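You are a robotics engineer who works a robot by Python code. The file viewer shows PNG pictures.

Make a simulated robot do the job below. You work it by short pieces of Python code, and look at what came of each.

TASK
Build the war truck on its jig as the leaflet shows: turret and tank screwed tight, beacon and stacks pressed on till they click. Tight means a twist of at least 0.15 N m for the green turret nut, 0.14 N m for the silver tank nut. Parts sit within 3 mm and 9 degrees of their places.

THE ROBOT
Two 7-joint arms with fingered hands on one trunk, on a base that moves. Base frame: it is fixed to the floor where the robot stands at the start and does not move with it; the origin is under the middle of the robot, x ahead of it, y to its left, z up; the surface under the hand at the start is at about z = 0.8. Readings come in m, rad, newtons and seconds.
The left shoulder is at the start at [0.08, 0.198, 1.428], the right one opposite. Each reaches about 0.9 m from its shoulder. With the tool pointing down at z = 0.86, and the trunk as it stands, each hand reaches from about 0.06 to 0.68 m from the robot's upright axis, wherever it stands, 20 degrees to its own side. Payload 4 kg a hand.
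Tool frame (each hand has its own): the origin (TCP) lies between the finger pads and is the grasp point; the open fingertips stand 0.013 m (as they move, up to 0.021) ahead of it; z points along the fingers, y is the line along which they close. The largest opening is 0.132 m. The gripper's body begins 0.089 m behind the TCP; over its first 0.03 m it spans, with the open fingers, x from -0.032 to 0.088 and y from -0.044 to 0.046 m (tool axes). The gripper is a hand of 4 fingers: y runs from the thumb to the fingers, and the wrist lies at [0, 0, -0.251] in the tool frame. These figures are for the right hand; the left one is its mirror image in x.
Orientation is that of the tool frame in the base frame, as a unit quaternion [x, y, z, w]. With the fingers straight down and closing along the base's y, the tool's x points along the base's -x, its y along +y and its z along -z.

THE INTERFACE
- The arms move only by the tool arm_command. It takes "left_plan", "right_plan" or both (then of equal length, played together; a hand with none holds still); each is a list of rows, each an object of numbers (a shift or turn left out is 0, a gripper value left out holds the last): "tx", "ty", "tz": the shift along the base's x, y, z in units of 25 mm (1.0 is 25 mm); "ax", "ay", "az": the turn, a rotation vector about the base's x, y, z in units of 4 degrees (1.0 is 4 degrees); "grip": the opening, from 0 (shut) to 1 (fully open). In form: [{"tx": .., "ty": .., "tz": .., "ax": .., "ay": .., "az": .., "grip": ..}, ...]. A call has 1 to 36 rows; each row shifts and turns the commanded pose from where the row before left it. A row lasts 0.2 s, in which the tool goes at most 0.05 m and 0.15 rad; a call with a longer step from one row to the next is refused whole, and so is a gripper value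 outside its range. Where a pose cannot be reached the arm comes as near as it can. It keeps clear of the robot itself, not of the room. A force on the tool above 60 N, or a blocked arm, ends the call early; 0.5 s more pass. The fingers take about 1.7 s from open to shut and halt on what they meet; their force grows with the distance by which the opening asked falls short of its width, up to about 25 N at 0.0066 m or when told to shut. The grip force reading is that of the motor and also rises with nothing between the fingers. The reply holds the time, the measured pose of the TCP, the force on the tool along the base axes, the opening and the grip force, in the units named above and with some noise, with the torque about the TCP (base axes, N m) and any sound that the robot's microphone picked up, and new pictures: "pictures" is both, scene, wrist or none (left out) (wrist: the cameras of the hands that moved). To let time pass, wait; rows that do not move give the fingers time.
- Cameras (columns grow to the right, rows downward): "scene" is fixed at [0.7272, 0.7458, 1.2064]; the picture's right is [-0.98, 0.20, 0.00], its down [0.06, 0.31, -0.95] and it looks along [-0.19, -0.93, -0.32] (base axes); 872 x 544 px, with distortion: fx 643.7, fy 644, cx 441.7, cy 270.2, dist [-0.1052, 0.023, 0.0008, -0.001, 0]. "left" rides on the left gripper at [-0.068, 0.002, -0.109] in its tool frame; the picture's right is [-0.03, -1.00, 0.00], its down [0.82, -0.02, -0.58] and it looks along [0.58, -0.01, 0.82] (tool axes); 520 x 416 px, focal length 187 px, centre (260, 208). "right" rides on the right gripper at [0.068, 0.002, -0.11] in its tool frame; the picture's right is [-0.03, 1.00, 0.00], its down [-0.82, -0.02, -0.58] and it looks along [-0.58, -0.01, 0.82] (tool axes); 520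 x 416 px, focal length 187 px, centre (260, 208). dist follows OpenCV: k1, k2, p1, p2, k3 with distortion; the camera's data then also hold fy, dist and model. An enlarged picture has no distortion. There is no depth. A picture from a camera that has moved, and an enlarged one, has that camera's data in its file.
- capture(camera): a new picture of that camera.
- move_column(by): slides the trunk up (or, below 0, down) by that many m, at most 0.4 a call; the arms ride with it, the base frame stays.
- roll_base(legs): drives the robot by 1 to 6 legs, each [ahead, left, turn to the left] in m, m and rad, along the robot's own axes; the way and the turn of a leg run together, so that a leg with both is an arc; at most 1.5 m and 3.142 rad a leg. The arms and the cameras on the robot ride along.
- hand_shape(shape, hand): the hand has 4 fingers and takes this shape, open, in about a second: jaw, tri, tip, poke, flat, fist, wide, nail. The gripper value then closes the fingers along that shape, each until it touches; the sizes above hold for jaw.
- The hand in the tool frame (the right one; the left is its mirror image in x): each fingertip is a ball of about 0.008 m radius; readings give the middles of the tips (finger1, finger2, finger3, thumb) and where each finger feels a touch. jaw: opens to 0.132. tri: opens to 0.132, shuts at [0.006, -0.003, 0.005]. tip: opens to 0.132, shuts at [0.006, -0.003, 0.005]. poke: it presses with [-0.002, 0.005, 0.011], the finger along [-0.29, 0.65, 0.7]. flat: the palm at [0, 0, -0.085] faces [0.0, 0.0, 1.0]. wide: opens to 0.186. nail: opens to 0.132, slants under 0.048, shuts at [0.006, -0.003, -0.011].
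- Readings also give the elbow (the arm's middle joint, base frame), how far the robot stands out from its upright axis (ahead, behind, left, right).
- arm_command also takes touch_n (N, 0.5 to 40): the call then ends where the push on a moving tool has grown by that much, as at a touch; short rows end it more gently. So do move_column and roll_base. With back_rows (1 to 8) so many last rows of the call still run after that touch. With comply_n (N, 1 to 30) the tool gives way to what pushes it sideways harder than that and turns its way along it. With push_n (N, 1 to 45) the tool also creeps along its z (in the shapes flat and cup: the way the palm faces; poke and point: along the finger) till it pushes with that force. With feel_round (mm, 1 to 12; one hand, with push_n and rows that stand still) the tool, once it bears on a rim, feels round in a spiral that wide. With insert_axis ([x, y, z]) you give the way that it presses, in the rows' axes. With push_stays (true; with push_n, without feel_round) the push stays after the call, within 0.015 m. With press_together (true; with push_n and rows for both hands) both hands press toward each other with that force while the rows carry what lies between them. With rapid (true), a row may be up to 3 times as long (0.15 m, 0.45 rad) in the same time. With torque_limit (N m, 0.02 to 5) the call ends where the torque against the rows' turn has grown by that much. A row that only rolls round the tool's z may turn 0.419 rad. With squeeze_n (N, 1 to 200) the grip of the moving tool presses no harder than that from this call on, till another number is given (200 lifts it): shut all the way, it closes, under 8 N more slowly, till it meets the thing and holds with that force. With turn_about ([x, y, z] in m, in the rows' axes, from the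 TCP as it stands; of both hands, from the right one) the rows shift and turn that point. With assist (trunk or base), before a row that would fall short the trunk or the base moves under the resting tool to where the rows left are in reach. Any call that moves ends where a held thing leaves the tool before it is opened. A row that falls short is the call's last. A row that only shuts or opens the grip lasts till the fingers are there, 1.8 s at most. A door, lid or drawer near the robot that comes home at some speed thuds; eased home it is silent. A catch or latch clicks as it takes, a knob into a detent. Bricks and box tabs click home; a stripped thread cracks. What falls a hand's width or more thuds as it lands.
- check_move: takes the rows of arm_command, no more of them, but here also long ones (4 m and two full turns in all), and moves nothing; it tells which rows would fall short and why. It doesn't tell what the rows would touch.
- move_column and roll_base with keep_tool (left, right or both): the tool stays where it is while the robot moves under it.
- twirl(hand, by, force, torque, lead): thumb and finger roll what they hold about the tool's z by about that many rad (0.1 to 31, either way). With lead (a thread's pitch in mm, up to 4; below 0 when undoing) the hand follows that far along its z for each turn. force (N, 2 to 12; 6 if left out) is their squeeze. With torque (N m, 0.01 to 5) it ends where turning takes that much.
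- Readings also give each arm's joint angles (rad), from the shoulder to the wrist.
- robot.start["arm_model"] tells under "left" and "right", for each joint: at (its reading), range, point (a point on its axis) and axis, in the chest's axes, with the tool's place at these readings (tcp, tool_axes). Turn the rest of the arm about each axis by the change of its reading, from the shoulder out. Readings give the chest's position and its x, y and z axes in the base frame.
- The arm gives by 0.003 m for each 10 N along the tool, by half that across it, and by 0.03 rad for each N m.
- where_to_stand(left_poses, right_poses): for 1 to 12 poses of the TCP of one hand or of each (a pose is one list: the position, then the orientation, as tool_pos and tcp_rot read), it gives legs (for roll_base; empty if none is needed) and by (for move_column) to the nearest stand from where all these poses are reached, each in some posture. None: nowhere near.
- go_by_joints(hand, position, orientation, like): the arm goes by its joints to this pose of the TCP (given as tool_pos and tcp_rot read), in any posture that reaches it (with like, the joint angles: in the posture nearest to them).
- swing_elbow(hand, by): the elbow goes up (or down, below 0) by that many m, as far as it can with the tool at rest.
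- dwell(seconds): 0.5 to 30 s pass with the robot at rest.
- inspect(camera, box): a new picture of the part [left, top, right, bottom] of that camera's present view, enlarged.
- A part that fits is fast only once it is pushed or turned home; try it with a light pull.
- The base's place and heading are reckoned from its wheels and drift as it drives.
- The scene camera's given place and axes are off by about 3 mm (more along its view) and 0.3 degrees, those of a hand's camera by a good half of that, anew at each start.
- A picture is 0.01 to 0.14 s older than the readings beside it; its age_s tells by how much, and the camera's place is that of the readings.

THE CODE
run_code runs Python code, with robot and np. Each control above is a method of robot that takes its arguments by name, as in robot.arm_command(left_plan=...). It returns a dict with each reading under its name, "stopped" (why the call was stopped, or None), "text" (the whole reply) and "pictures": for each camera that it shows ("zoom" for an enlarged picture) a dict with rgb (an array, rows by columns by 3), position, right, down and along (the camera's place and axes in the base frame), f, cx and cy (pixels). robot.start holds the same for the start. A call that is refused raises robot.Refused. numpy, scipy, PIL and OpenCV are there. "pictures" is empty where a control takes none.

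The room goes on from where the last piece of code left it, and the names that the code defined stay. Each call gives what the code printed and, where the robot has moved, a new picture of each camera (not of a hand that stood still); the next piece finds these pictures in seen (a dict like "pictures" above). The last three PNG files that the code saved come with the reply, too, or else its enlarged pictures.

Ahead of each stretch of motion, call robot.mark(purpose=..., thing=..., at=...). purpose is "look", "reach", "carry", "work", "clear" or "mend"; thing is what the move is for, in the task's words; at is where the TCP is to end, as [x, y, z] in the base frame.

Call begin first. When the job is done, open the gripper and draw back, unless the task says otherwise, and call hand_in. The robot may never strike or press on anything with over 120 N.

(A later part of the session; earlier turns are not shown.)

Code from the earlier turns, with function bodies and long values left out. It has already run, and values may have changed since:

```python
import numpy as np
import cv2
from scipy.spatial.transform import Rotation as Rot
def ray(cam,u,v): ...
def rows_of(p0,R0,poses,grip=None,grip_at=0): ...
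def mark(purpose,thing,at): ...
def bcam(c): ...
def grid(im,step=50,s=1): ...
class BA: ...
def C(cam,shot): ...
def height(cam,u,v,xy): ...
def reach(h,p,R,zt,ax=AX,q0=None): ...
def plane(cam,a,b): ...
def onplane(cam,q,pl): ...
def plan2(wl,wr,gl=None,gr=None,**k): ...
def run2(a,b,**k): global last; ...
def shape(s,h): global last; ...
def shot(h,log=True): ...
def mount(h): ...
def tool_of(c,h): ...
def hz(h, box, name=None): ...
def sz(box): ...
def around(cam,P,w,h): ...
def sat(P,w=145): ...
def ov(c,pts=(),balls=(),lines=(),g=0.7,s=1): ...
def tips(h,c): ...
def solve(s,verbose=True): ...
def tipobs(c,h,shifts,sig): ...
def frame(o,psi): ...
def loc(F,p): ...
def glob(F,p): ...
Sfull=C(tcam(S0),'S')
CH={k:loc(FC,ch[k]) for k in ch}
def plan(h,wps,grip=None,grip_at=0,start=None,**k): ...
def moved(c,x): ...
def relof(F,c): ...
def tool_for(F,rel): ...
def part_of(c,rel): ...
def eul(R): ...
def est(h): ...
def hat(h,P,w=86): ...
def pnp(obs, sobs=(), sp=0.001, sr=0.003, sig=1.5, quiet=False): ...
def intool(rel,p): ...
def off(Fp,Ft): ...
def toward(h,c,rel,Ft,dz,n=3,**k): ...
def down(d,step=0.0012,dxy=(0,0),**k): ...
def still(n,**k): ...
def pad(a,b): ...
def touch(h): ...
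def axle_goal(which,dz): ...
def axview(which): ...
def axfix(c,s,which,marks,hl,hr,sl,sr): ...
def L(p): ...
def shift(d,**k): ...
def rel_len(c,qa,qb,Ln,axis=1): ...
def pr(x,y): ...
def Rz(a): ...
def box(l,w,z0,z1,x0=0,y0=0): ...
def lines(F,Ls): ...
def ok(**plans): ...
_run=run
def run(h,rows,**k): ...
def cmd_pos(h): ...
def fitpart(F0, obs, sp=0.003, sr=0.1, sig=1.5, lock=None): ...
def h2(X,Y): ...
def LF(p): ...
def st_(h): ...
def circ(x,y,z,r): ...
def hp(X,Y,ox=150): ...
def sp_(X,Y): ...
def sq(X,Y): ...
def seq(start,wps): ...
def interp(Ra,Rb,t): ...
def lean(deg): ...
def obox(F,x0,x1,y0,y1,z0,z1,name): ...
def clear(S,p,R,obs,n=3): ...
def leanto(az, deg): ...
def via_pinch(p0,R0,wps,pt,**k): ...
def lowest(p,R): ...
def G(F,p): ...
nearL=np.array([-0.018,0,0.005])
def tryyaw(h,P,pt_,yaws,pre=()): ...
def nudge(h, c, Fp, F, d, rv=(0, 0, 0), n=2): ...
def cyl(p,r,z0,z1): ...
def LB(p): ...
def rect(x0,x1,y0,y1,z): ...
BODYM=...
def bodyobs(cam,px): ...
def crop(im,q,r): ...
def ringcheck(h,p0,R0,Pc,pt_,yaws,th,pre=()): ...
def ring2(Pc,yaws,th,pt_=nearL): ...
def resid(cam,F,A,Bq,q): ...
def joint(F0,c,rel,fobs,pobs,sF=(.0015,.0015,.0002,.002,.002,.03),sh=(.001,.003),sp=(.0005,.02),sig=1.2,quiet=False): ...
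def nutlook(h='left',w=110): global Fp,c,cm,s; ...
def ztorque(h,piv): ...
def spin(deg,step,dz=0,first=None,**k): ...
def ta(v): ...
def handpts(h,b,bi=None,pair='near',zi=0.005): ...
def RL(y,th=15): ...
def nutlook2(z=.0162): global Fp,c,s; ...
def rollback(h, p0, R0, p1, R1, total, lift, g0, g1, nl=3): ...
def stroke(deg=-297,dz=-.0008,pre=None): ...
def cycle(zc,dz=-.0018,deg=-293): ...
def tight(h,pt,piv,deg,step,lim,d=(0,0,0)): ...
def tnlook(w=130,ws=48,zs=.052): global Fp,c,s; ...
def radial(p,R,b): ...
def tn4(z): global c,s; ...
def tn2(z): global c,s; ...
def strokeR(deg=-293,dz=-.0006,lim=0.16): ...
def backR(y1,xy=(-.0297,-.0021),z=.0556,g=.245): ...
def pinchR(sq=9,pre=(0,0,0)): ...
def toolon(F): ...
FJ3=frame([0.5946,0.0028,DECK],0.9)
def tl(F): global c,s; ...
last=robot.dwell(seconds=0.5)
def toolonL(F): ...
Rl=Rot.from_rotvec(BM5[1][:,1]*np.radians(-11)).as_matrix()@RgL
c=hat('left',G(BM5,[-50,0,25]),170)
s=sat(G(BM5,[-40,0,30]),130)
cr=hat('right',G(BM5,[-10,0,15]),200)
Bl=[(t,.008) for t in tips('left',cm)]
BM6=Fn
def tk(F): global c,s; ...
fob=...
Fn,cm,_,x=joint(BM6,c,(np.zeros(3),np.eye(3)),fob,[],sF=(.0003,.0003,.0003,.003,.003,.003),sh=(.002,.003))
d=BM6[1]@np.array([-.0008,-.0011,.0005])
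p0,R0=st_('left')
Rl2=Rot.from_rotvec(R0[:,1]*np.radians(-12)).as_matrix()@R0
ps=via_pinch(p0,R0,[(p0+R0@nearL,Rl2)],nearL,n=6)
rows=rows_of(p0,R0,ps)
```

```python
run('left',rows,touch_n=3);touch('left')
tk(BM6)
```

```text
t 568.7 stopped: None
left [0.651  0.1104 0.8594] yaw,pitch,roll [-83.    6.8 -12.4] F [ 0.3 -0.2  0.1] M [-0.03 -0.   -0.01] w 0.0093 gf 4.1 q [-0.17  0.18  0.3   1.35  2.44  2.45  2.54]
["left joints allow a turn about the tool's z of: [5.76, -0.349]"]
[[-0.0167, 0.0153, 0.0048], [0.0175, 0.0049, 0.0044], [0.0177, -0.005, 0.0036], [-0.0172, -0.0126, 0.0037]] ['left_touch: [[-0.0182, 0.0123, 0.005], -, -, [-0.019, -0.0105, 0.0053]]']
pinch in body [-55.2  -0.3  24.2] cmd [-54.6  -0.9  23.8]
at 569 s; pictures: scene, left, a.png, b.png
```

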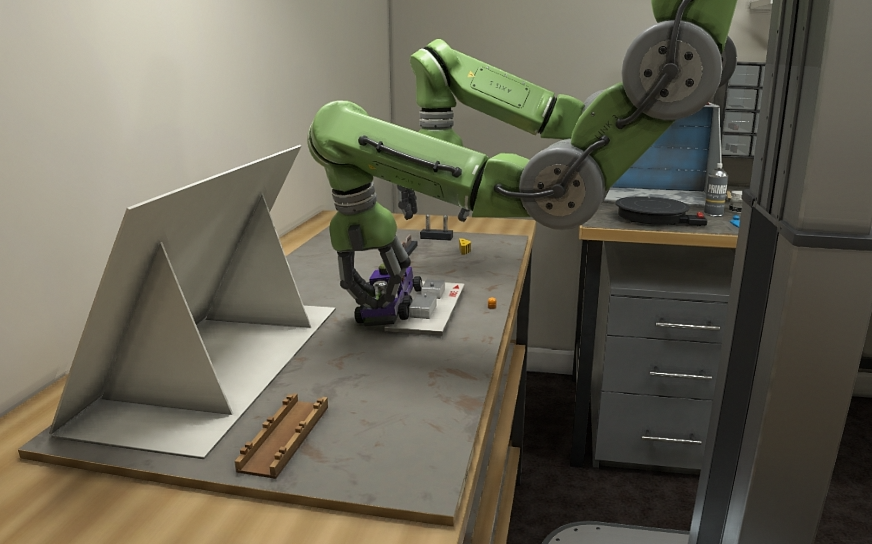

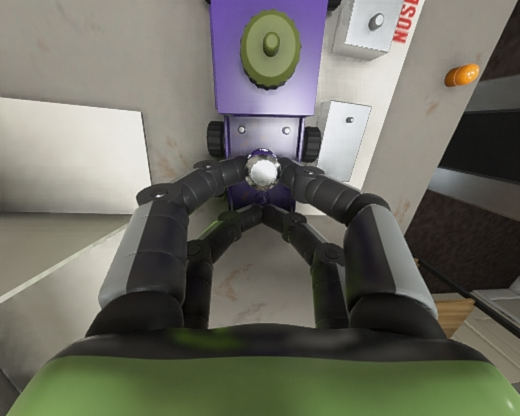

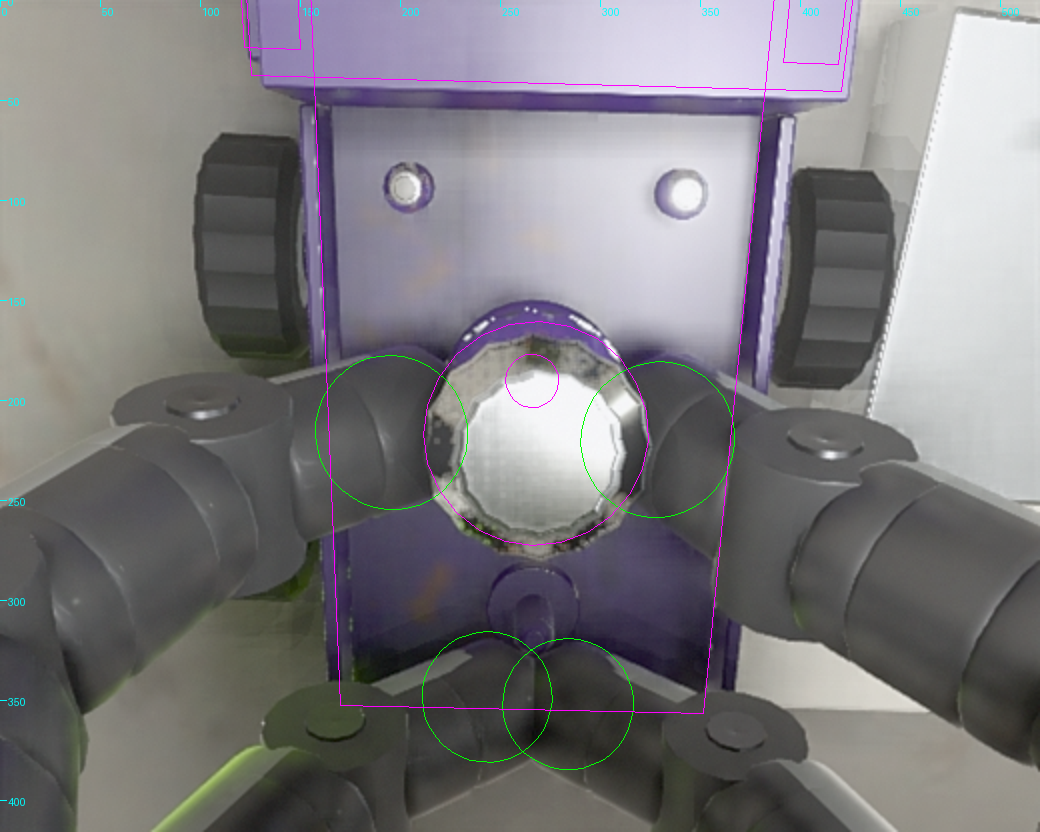

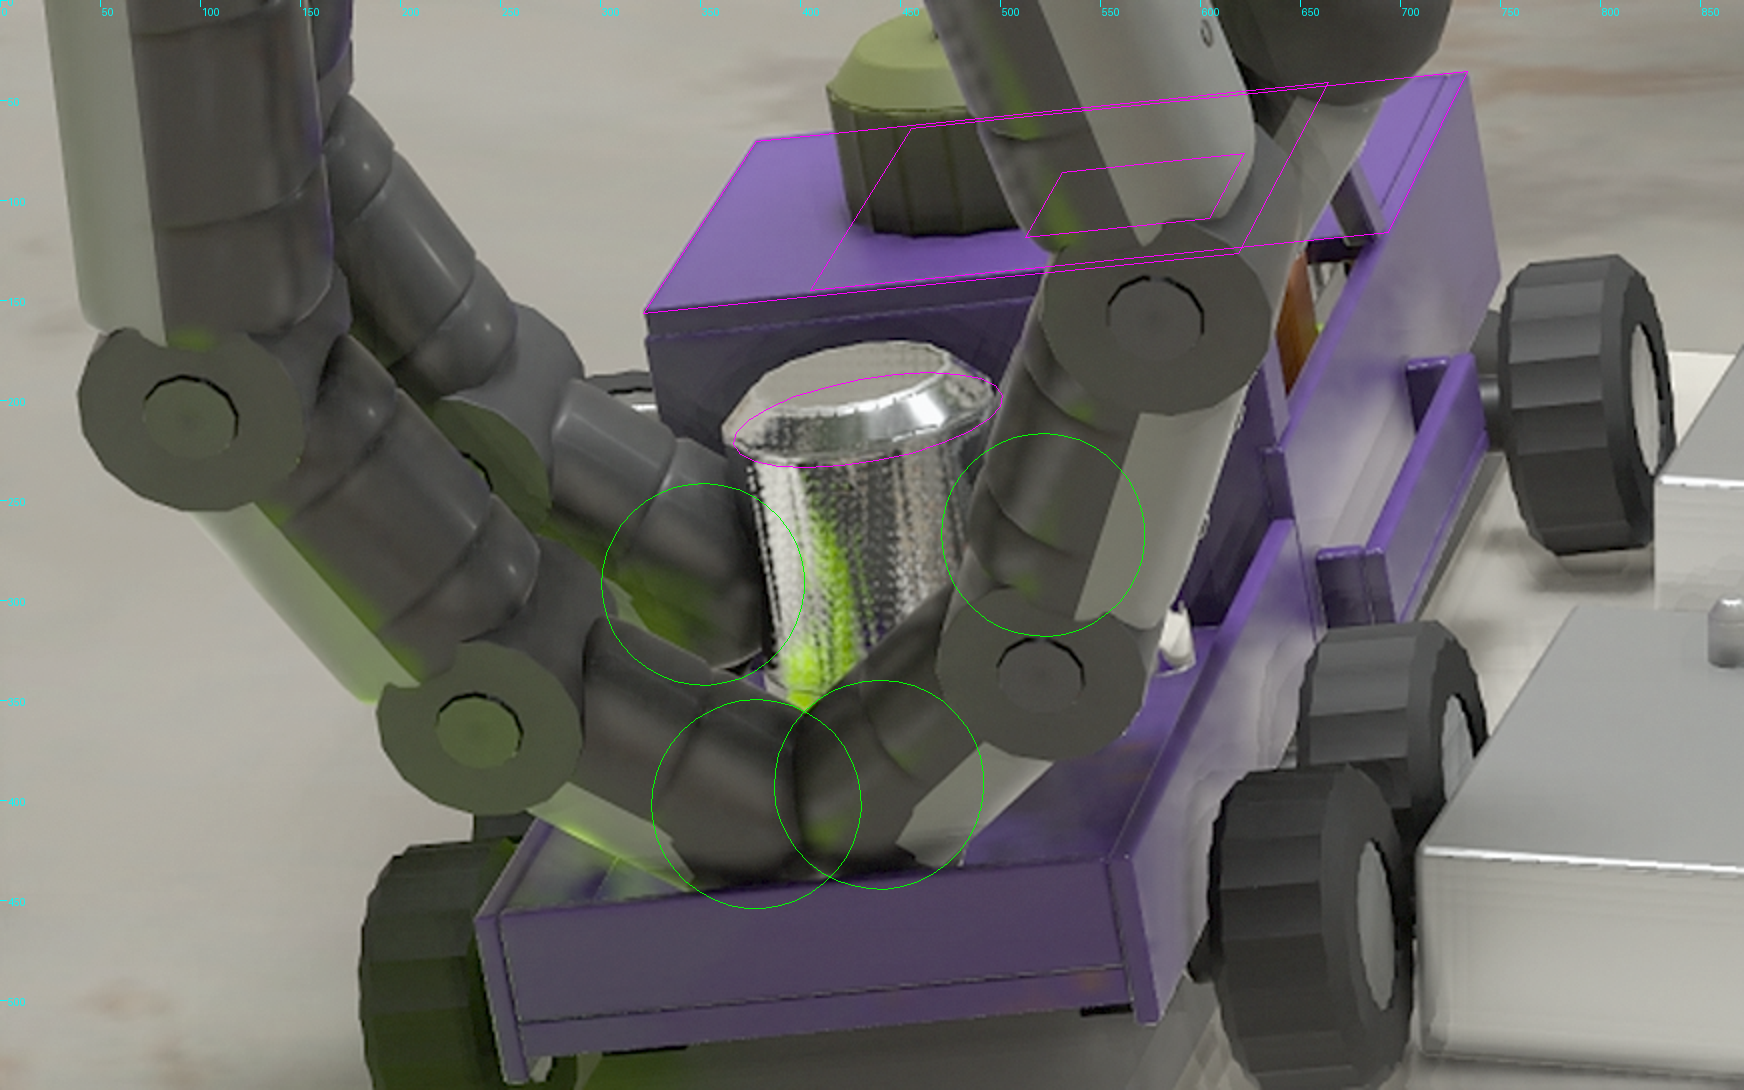

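```python
_run('left',still(4,grip=0.0),squeeze_n=18);touch('left')
tk(BM6)
```

```text
t 569.8 stopped: None
left [0.6509 0.1104 0.8594] yaw,pitch,roll [-83.    6.8 -12.4] F [ 0.6  0.4 -0.6] M [ 0.02 -0.07  0.01] w 0.0087 gf 18.3 q [-0.17  0.18  0.3   1.35  2.44  2.45  2.54]
["left joints allow a turn about the tool's z of: [5.76, -0.349]"]
[[-0.018, 0.0129, 0.0042], [0.0178, 0.003, 0.0028], [0.0179, -0.0038, 0.0033], [-0.0181, -0.0132, 0.0041]] ['left_touch: [[-0.0181, 0.0115, 0.0056], -, -, [-0.0191, -0.0105, 0.0041]]']
pinch in body [-55.2  -0.4  24.2] cmd [-54.9   0.1  23.9]
at 570 s; pictures: scene, a.png, b.png
```

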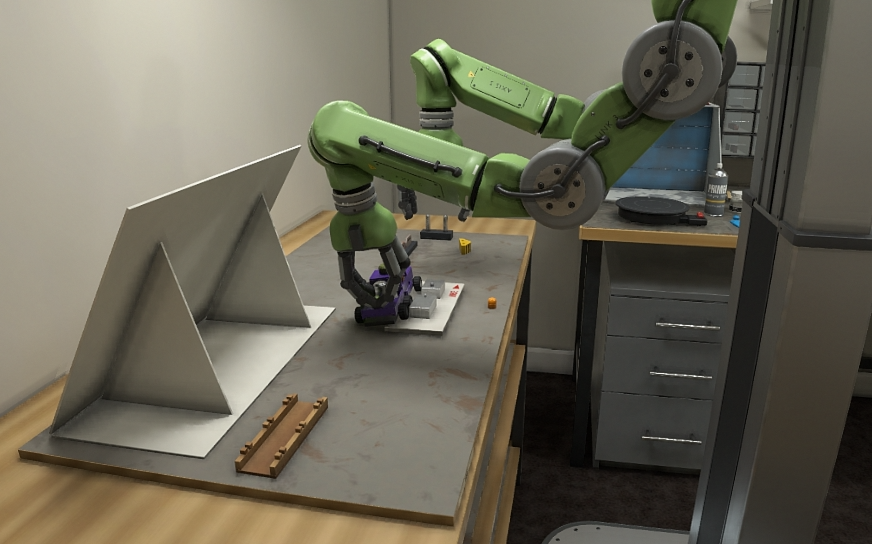

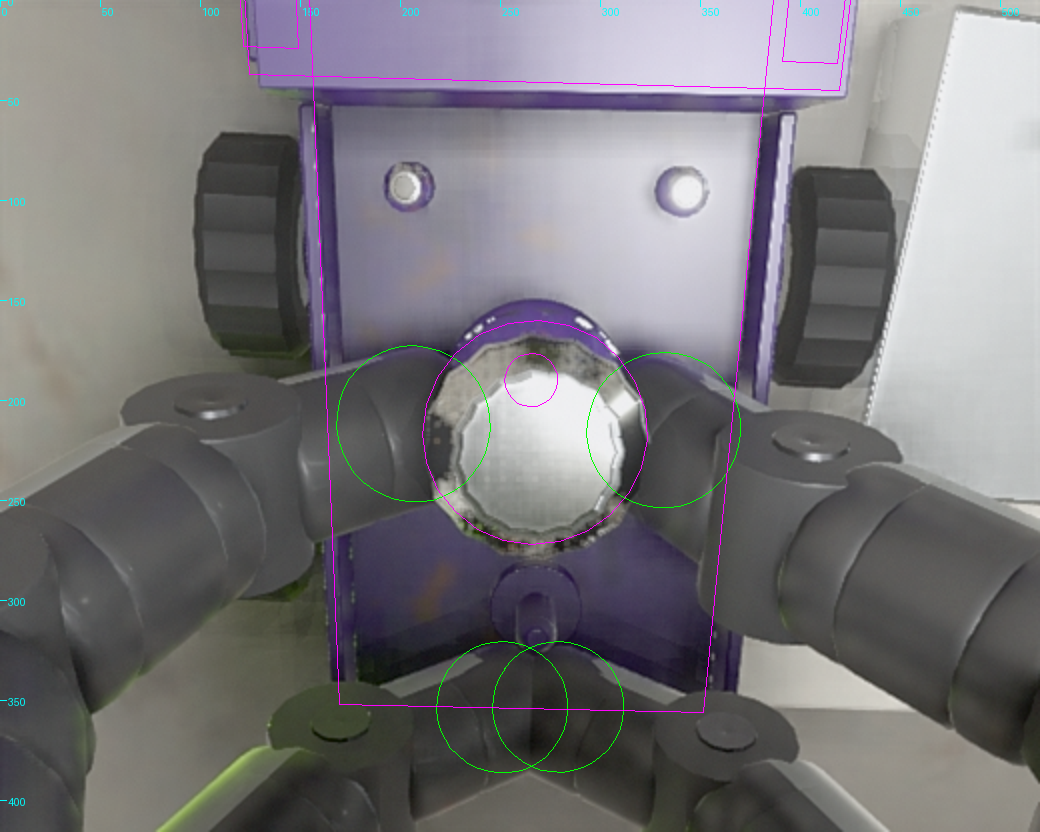

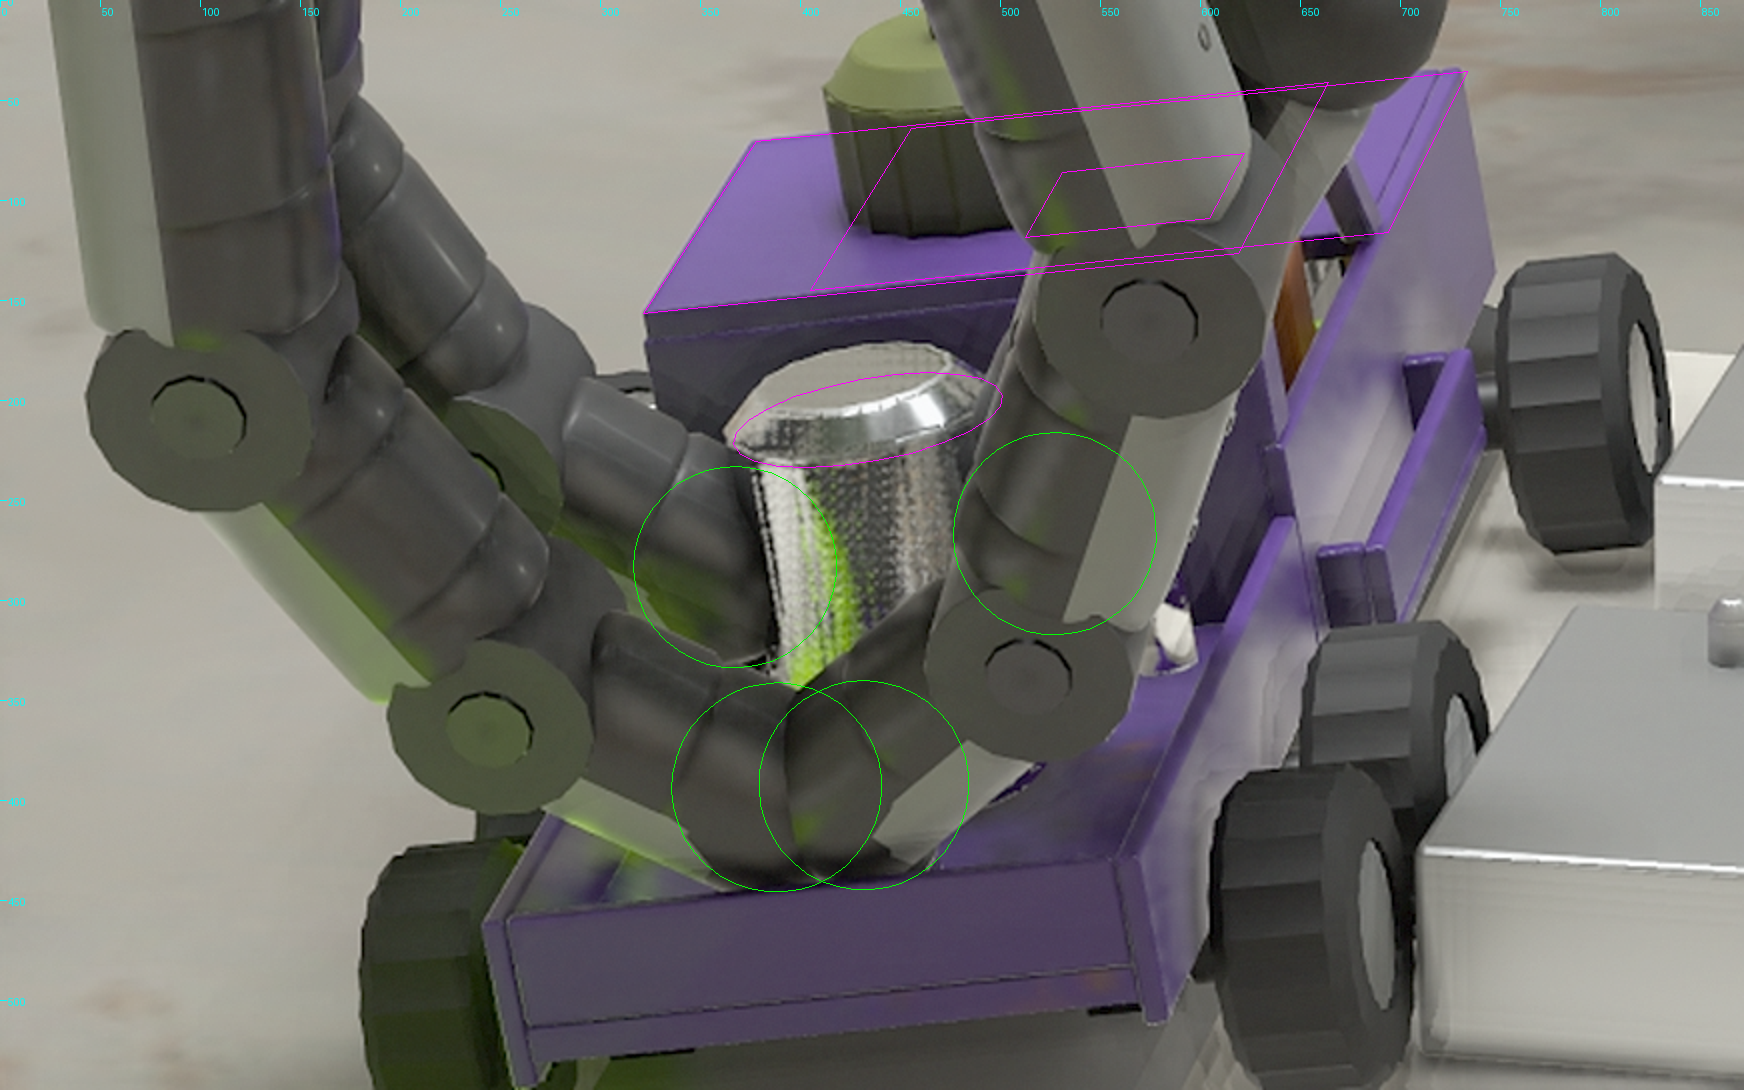

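```python
p0,R0=st_('left')
pj=G(FJ3,[-83.9,0,32]);mark('mend','war truck',pj)
rows=[shift(BM6[1][:,2]*d) for d in(.001,.002,.003,.003,.003,.002)]+still(3)
run('left',rows);touch('left')
def tk2(F):
    global c,s,cr
    c=hat('left',G(F,[-35,0,25]),240);s=sat(G(F,[-30,0,10]),140);cr=hat('right',G(F,[0,0,15]),130)
    ov(c,s=2,g=.65,lines=lines(F,BODYM+circ(-.0543,.0006,.0356,.01075))).save('a.png');ov(s,s=2,g=.65,lines=lines(F,BODYM[:3])).save('b.png');ov(cr,s=2,g=.65,lines=lines(F,BODYM[:3])).save('c.png')
Fe=(BM6[0]+BM6[1][:,2]*.014,BM6[1]);tk2(Fe)
```

```text
t 571.6 stopped: None
left [0.6525 0.1108 0.8731] yaw,pitch,roll [-83.    6.9 -12.3] F [ 0.6  0.5 -2.7] M [ 0.06 -0.03 -0.01] w 0.0079 gf 18.3 q [-0.17  0.18  0.34  1.35  2.39  2.51  2.5 ]
["left joints allow a turn about the tool's z of: [5.76, -0.524]"]
[[-0.0176, 0.0141, 0.0041], [0.018, 0.0038, 0.0039], [0.0179, -0.0038, 0.0033], [-0.0182, -0.0107, 0.0037]] ['left_touch: [[-0.018, 0.0115, 0.0078], -, -, [-0.0177, -0.0096, 0.0035]]']
at 572 s; pictures: scene, left, a.png, b.png, c.png
```

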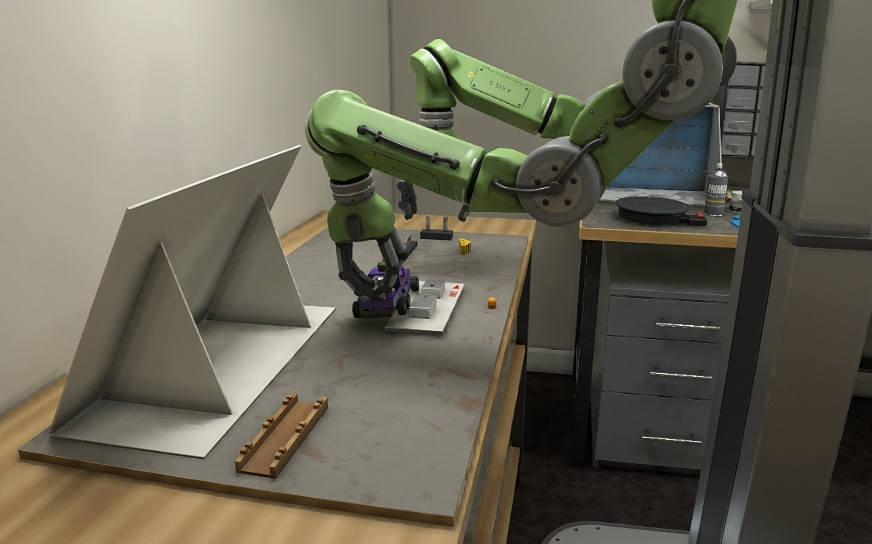

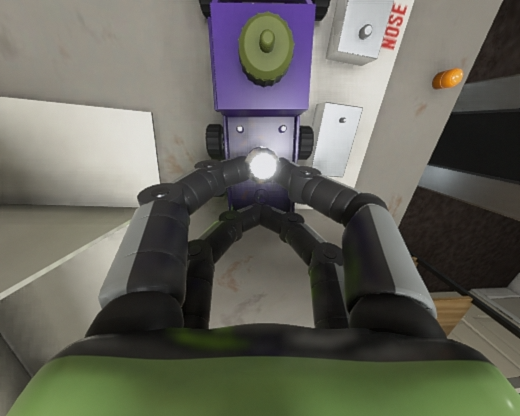

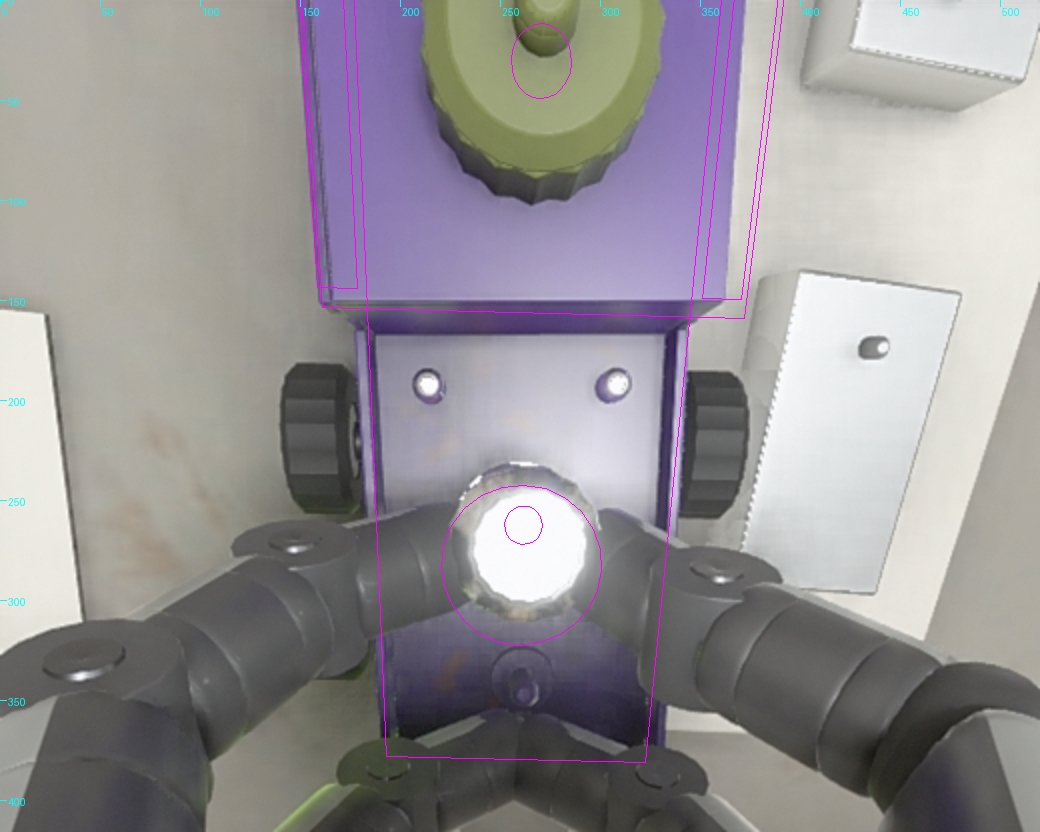

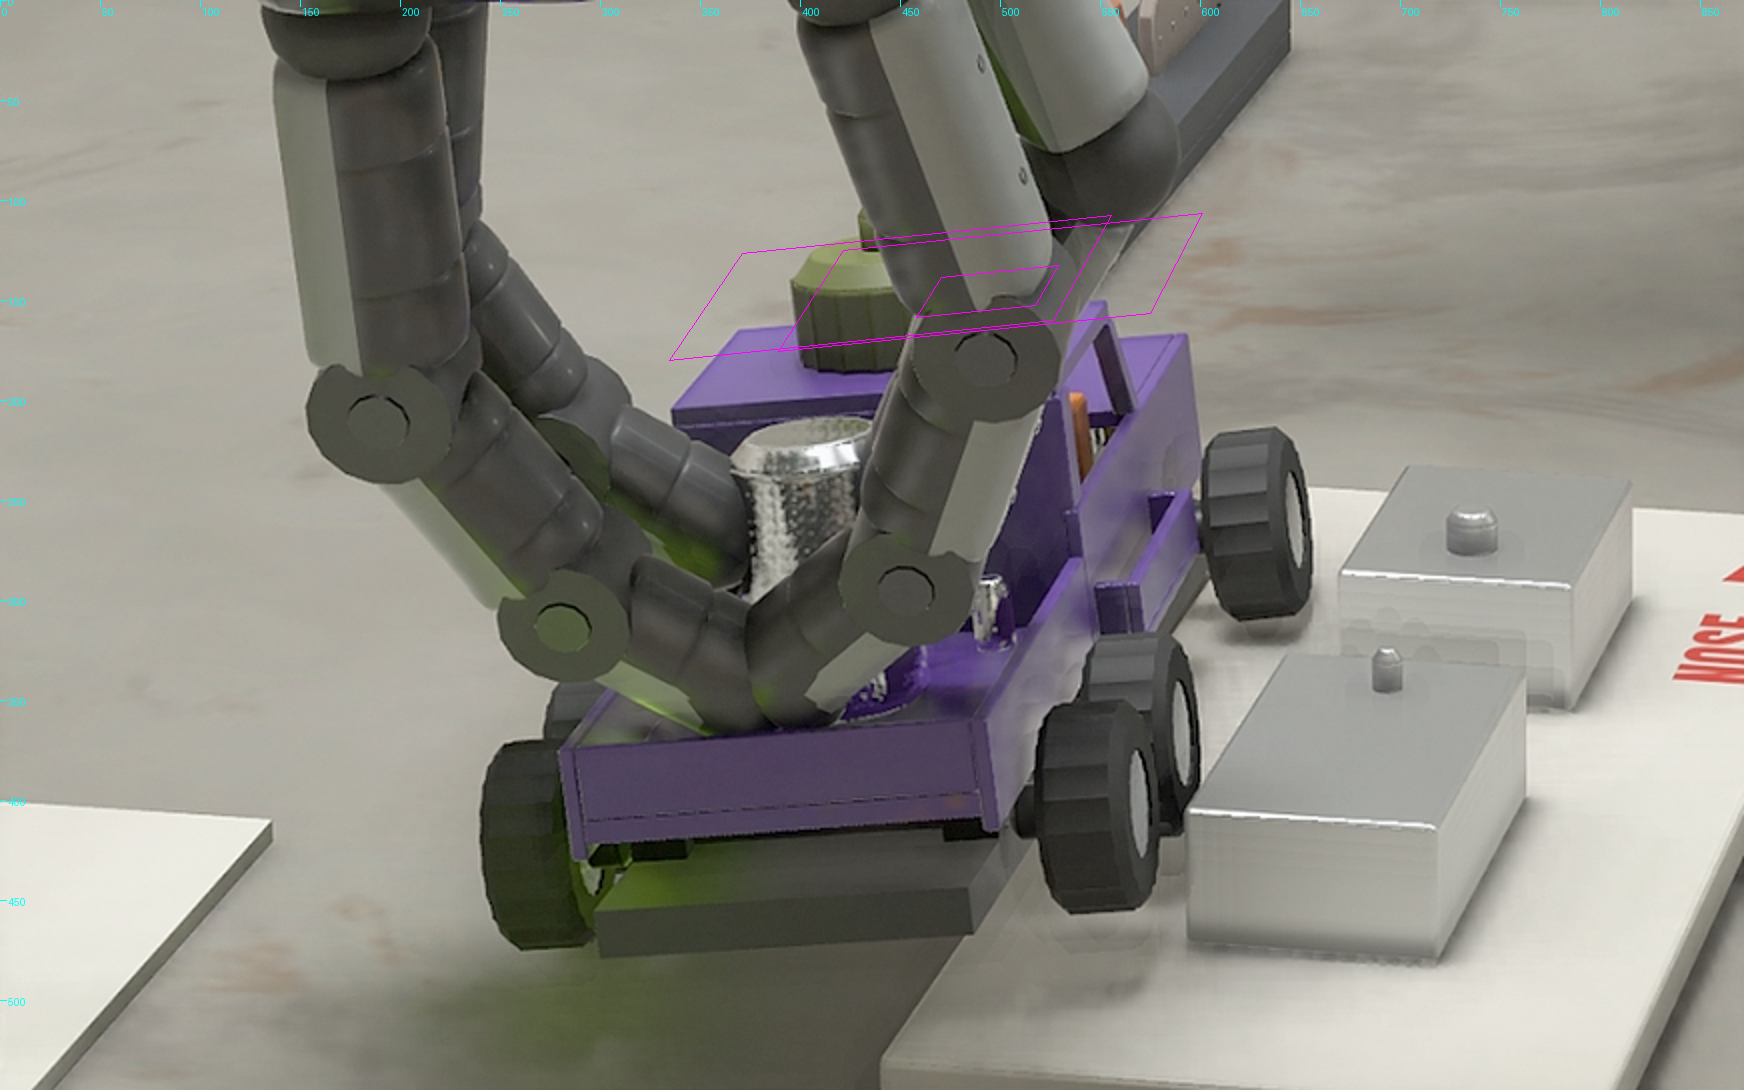

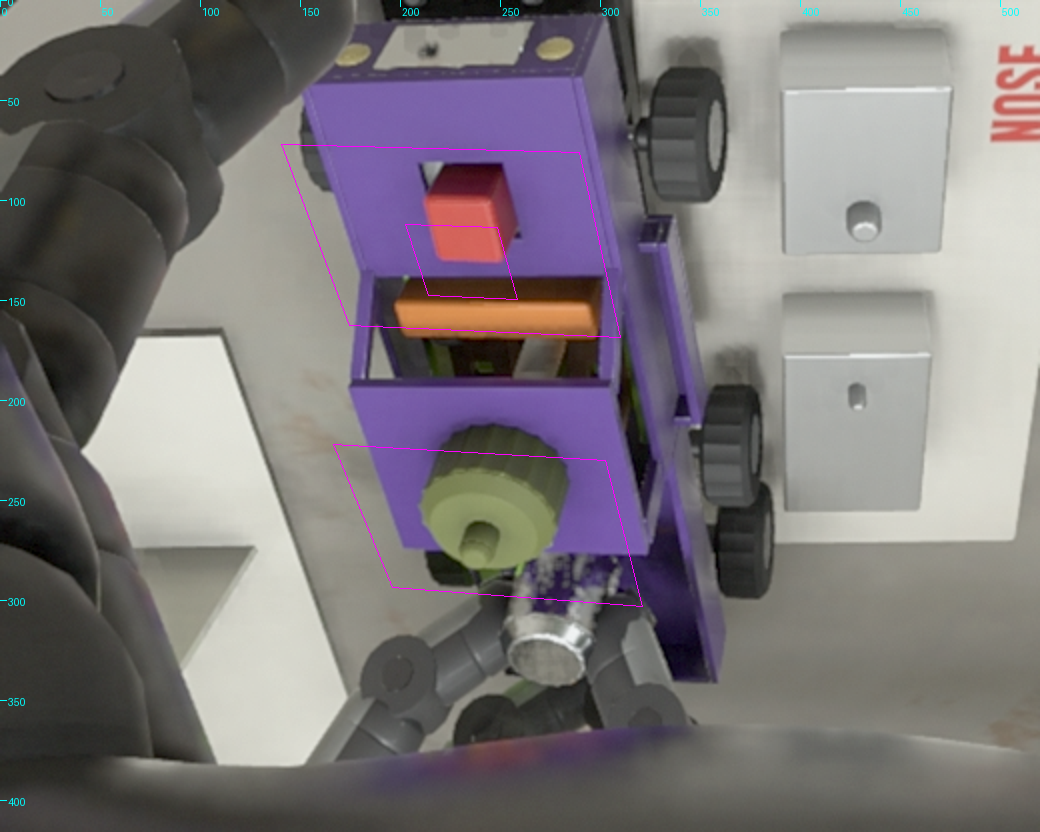

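```python
ob=[(c,(-23.8,24.9,36.6),None,(161,150)),(c,(-23.8,-24.9,36.6),None,(363,150)),(c,(-32,15,13),None,(213.5,192)),(c,(-32,-15,13),None,(309,192)),(c,(-54.3,.6,38.8),None,(264,272)),
(s,(-23.8,24.9,36.6),None,(336,204.5)),(s,(20.8,24.9,36.6),None,(368.5,165.5)),(s,(20.8,-24.9,36.6),None,(552,150.5)),(s,(76.6,-24.9,19.3),None,(593,167.5)),
(cr,(76.6,24.9,19.3),None,(151.5,41)),(cr,(76.6,-24.9,19.3),None,(292,38.5)),(cr,(20.8,24.9,36.6),None,(175.5,192)),(cr,(20.8,-24.9,36.6),None,(307,192.5)),(cr,(-23.8,24.9,36.6),None,(200.5,273.5)),(cr,(-23.8,-24.9,36.6),None,(323,277))]
Fh=fitpart(Fe,ob,sp=.02,sr=.3);off(Fh,Fe)
print('pinch',(loc(Fh,c['tp']+c['tR']@nearL)*1000).round(1),'far',(loc(Fh,c['tp']+c['tR']@np.array([.018,0,.0035]))*1000).round(1))
for nm,q in (('FR wheel bottom',(49.6,-38,-16)),('FL',(49.6,38,-16)),('RR',(-71.4,-38,-16))): print(nm,G(Fh,q))
print(CH)
```

```text
fit res [ 3.2 -1.1 -0.9 -1.4 -0.8  0.5 -0.5  0.1 -2.   1.4  2.3  1.1  3.8  1.5  5.4  0.4  1.7  0.6 -1.   0.2 -4.  -0.4 -3.4  1.3 -3.2  2.4 -0.4  1.  -0.4
  1.1]
part vs place: mm [-1.33  2.26 -9.91] deg [1.38 5.34 1.71]
pinch [-56.9  -0.4  28. ] far [-91.7   0.6  18.8]
FR wheel bottom [ 0.624  -0.0137  0.8212]
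FL [ 0.6989 -0.0043  0.8125]
RR [0.6103 0.1059 0.8334]
{'hB': array([0., 0., 0.]), 'hS': array([-0.0534, -0.0002,  0.0002]), 'noseA': array([0.0671, 0.014 , 0.    ]), 'noseB': array([ 0.0671, -0.0139,  0.    ]), 'cornA': array([0.0581, 0.0226, 0.    ]), 'cornB': array([ 0.0577, -0.0227,  0.    ]), 'rearA': array([-0.1271,  0.023 ,  0.    ]), 'rearB': array([-0.1277, -0.0232,  0.    ]), 'slot1': array([0.0423, 0.0155, 0.006 ]), 'slot2': array([ 0.0423, -0.0153,  0.006 ]), 'slot3': array([ 0.0366, -0.0154,  0.006 ]), 'slot4': array([0.0365, 0.0154, 0.006 ]), 'lugF1': array([0.0247, 0.0191, 0.006 ]), 'lugF2': array([0.0168, 0.0192, 0.006 ]), 'lugF3': array([ 0.0244, -0.0192,  0.006 ]), 'lugF4': array([ 0.0164, -0.0192,  0.006 ]), 'railA1': array([-0.0019,  0.0185,  0.006 ]), 'railA2': array([-0.0436,  0.0186,  0.006 ]), 'railB1': array([-0.0022, -0.0184,  0.006 ]), 'railB2': array([-0.0437, -0.0189,  0.006 ]), 'lugM1': array([-0.0644,  0.0191,  0.006 ]), 'lugM2': array([-0.0717,  0.0191,  0.006 ]), 'lugM3': array([-0.0645, -0.0193,  0.006 ]), 'lugM4': array([-0.0718, -0.0192,  0.006 ]), 'lugR1': array([-0.0949,  0.0189,  0.006 ]), 'lugR2': array([-0.1025,  0.019 ,  0.006 ]), 'lugR3': array([-0.0953, -0.0191,  0.006 ]), 'lugR4': array([-0.1028, -0.0192,  0.006 ]), 'post': array([-0.0301, -0.0001,  0.0504]), 'stud': array([-0.0837, -0.0002,  0.0182]), 'rpN': array([ 0.0546, -0.0109,  0.0118]), 'rpF': array([0.0546, 0.0109, 0.0118]), 'epF': array([ 0.0279, -0.0002,  0.0123]), 'epR': array([ 0.0114, -0.    ,  0.0114]), 'railAb': array([-0.0437,  0.0186,  0.    ]), 'railBb': array([-0.0437, -0.0188,  0.    ])}
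at 572 s; pictures: none, as the robot has not moved
```

```python
c0,s0=c,s
tk2(Fh)
print(last['text'])
```

```text
time: 571.6
left_tool_pos: [0.6446, -0.1501, 0.8731]
left_tcp_rot: [0.795, 0.594, -0.122, 0.002]
left_wrist_force: [0.7, 0.2, -2.7]
left_mean force: [0.38, 0.14, -2.16]
left_moment: [0.04, -0.05, -0.01]
left_gripper_width: 0.0079
left_grip_force: 18.3
left_shape: tip
left_fingertips: [[-0.0176, 0.0141, 0.0041], [0.018, 0.0038, 0.0039], [0.0179, -0.0038, 0.0033], [-0.0182, -0.0107, 0.0037]]
left_touch: [[-0.018, 0.0115, 0.0078], -, -, [-0.0177, -0.0096, 0.0035]]
left_joint angles: [-0.169, 0.175, 0.337, 1.351, 2.393, 2.513, 2.501]
left_elbow: [0.4375, 0.0502, 1.0657]
right_tool_pos: [0.5143, -0.3633, 0.9345]
right_tcp_rot: [-0.567, 0.824, 0.002, -0.001]
right_wrist_force: [0.5, 0.0, 0.7]
right_mean force: [0.33, -0.11, 0.0]
right_moment: [0.04, 0.01, -0.01]
right_gripper_width: 0.0815
right_grip_force: 0.1
right_shape: jaw
right_fingertips: [[0.0177, 0.0491, 0.0046], [-0.0184, 0.05, 0.0054], [-0.0179, -0.0486, 0.0044], [0.0188, -0.0486, 0.0058]]
right_joint angles: [-0.054, -0.4, 1.138, 1.223, 2.103, 2.569, -1.014]
right_elbow: [0.2321, -0.2633, 1.1039]
left joints allow a turn about the tool's z of: [5.76, -0.524]
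trunk travel left (down, up): [-0.769, 0.071]
robot x, y, heading: [0.1644, -0.024, -0.395]
stands out: [0.584, 0.275, 0.276, 0.275]
chest position: [0.1661, -0.0282, 1.3606]
chest axes: [[0.924, -0.3824, -0.0023], [0.3824, 0.924, 0.0001], [0.0021, -0.001, 1.0]]
at 572 s; pictures: a.png, b.png, c.png
```

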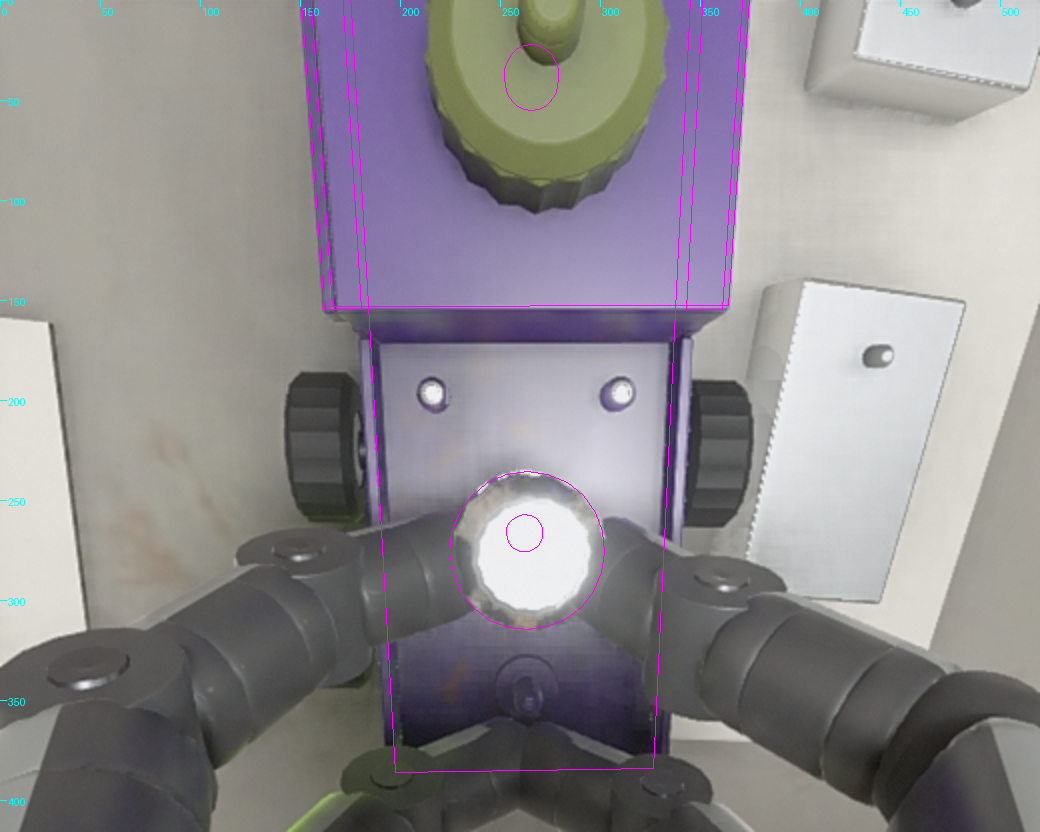

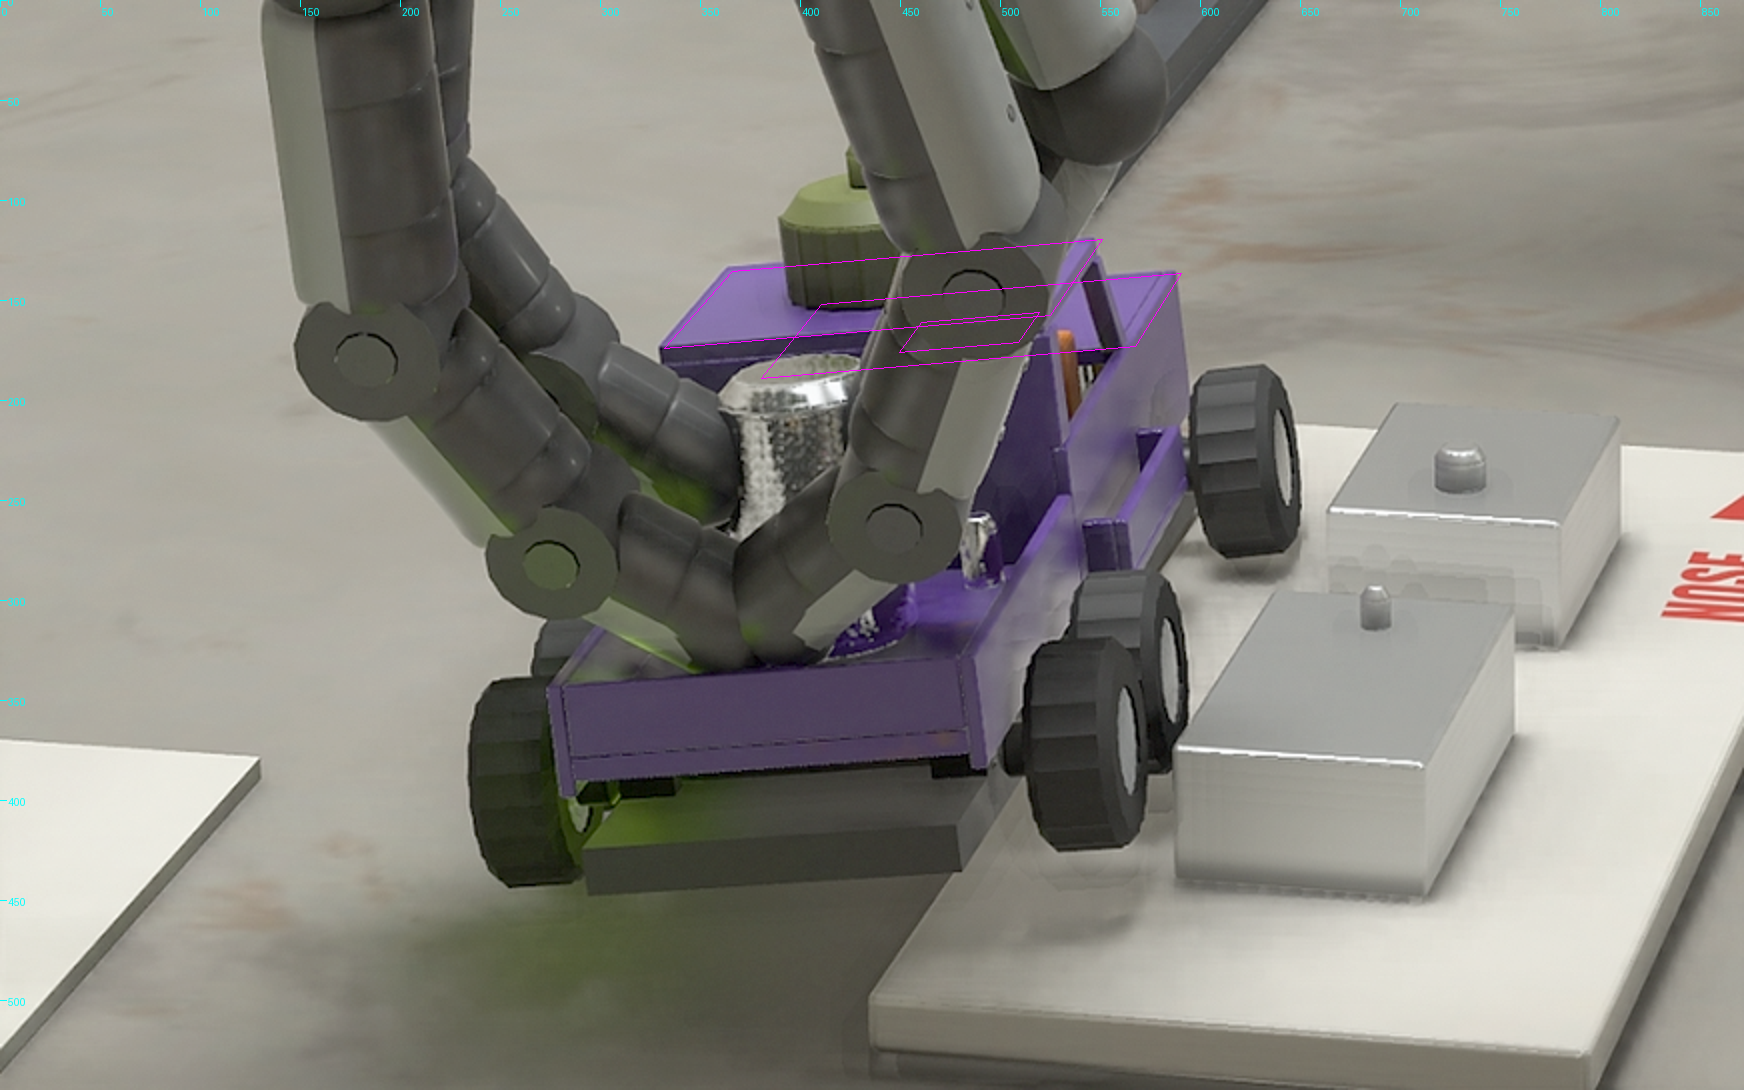

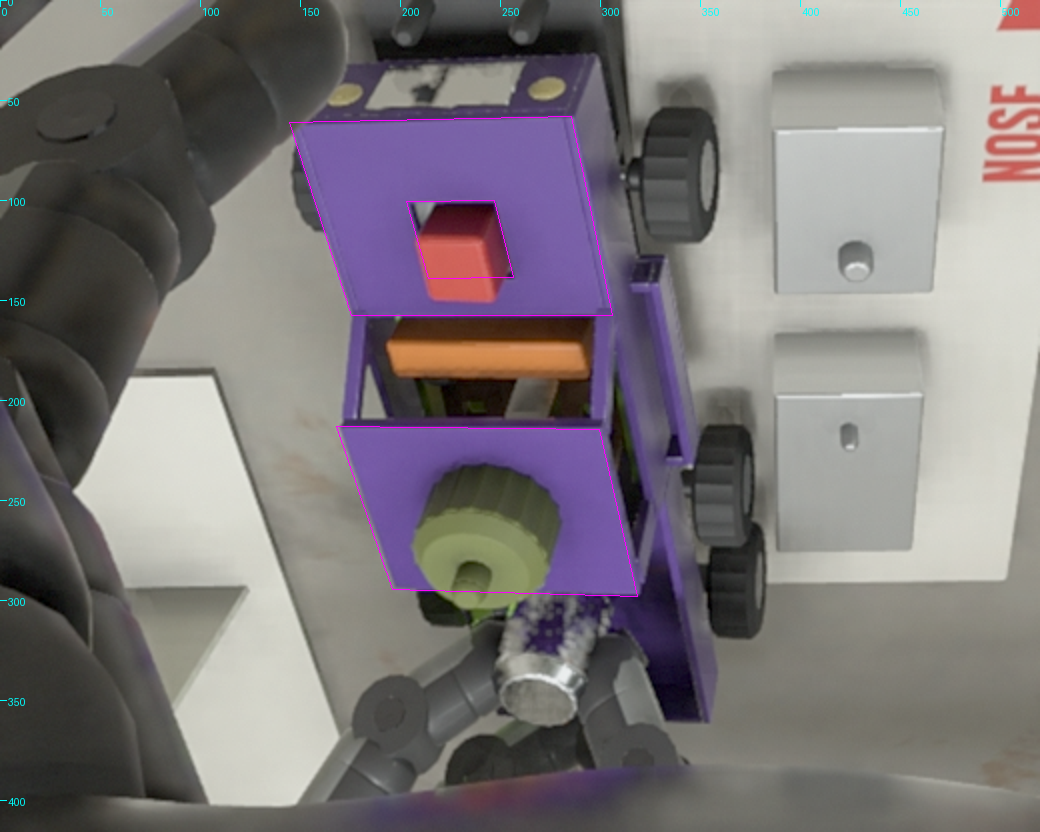

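```python
box=around(Sfull,G(Fh,[-30,0,10]),140,87)
sa=sz(box);last=robot.dwell(seconds=1.0);sb=sz(box);print(last['time'],last['left_mean force'],last['left_moment']);touch('left')
A=cv2.cvtColor(sa['rgb'],cv2.COLOR_RGB2GRAY).astype(np.float32);Bq=cv2.cvtColor(sb['rgb'],cv2.COLOR_RGB2GRAY).astype(np.float32)
def trk(A,Bq,x,y,h=22):
    T=A[y-h:y+h,x-h:x+h];S=Bq[y-h-15:y+h+15,x-h-15:x+h+15];r=cv2.matchTemplate(S,T,cv2.TM_CCOEFF_NORMED);j,i=np.unravel_index(r.argmax(),r.shape)
    def sub(a,b,c_): return (a-c_)/(2*(a-2*b+c_)+1e-9)
    return round(i-15+sub(r[j,i-1],r[j,i],r[j,i+1]),2),round(j-15+sub(r[j-1,i],r[j,i],r[j+1,i]),2)
for nm,q in (('roof',(335,172)),('bed',(280,345)),('knuckle',(275,282)),('FW',(620,190)),('pin',(688,300))): print(nm,trk(A,Bq,*q))
ov(sb,s=1,g=.65).save('a.png')
```

```text
572.6 [0.05, 0.21, -1.95] [0.04, -0.03, 0.0]
[[-0.0176, 0.0141, 0.0041], [0.018, 0.0038, 0.0039], [0.0179, -0.0038, 0.0033], [-0.0182, -0.0107, 0.0037]] ['left_touch: [[-0.0184, 0.0121, 0.0081], -, -, [-0.0192, -0.0101, 0.0042]]']
roof (np.float64(0.59), np.float64(-0.04))
bed (np.float64(1.1), np.float64(0.27))
knuckle (np.float64(0.85), np.float64(0.18))
FW (np.float64(0.0), np.float64(-0.09))
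pin (np.float64(0.01), np.float64(-0.01))
at 573 s; pictures: scene, a.png
```

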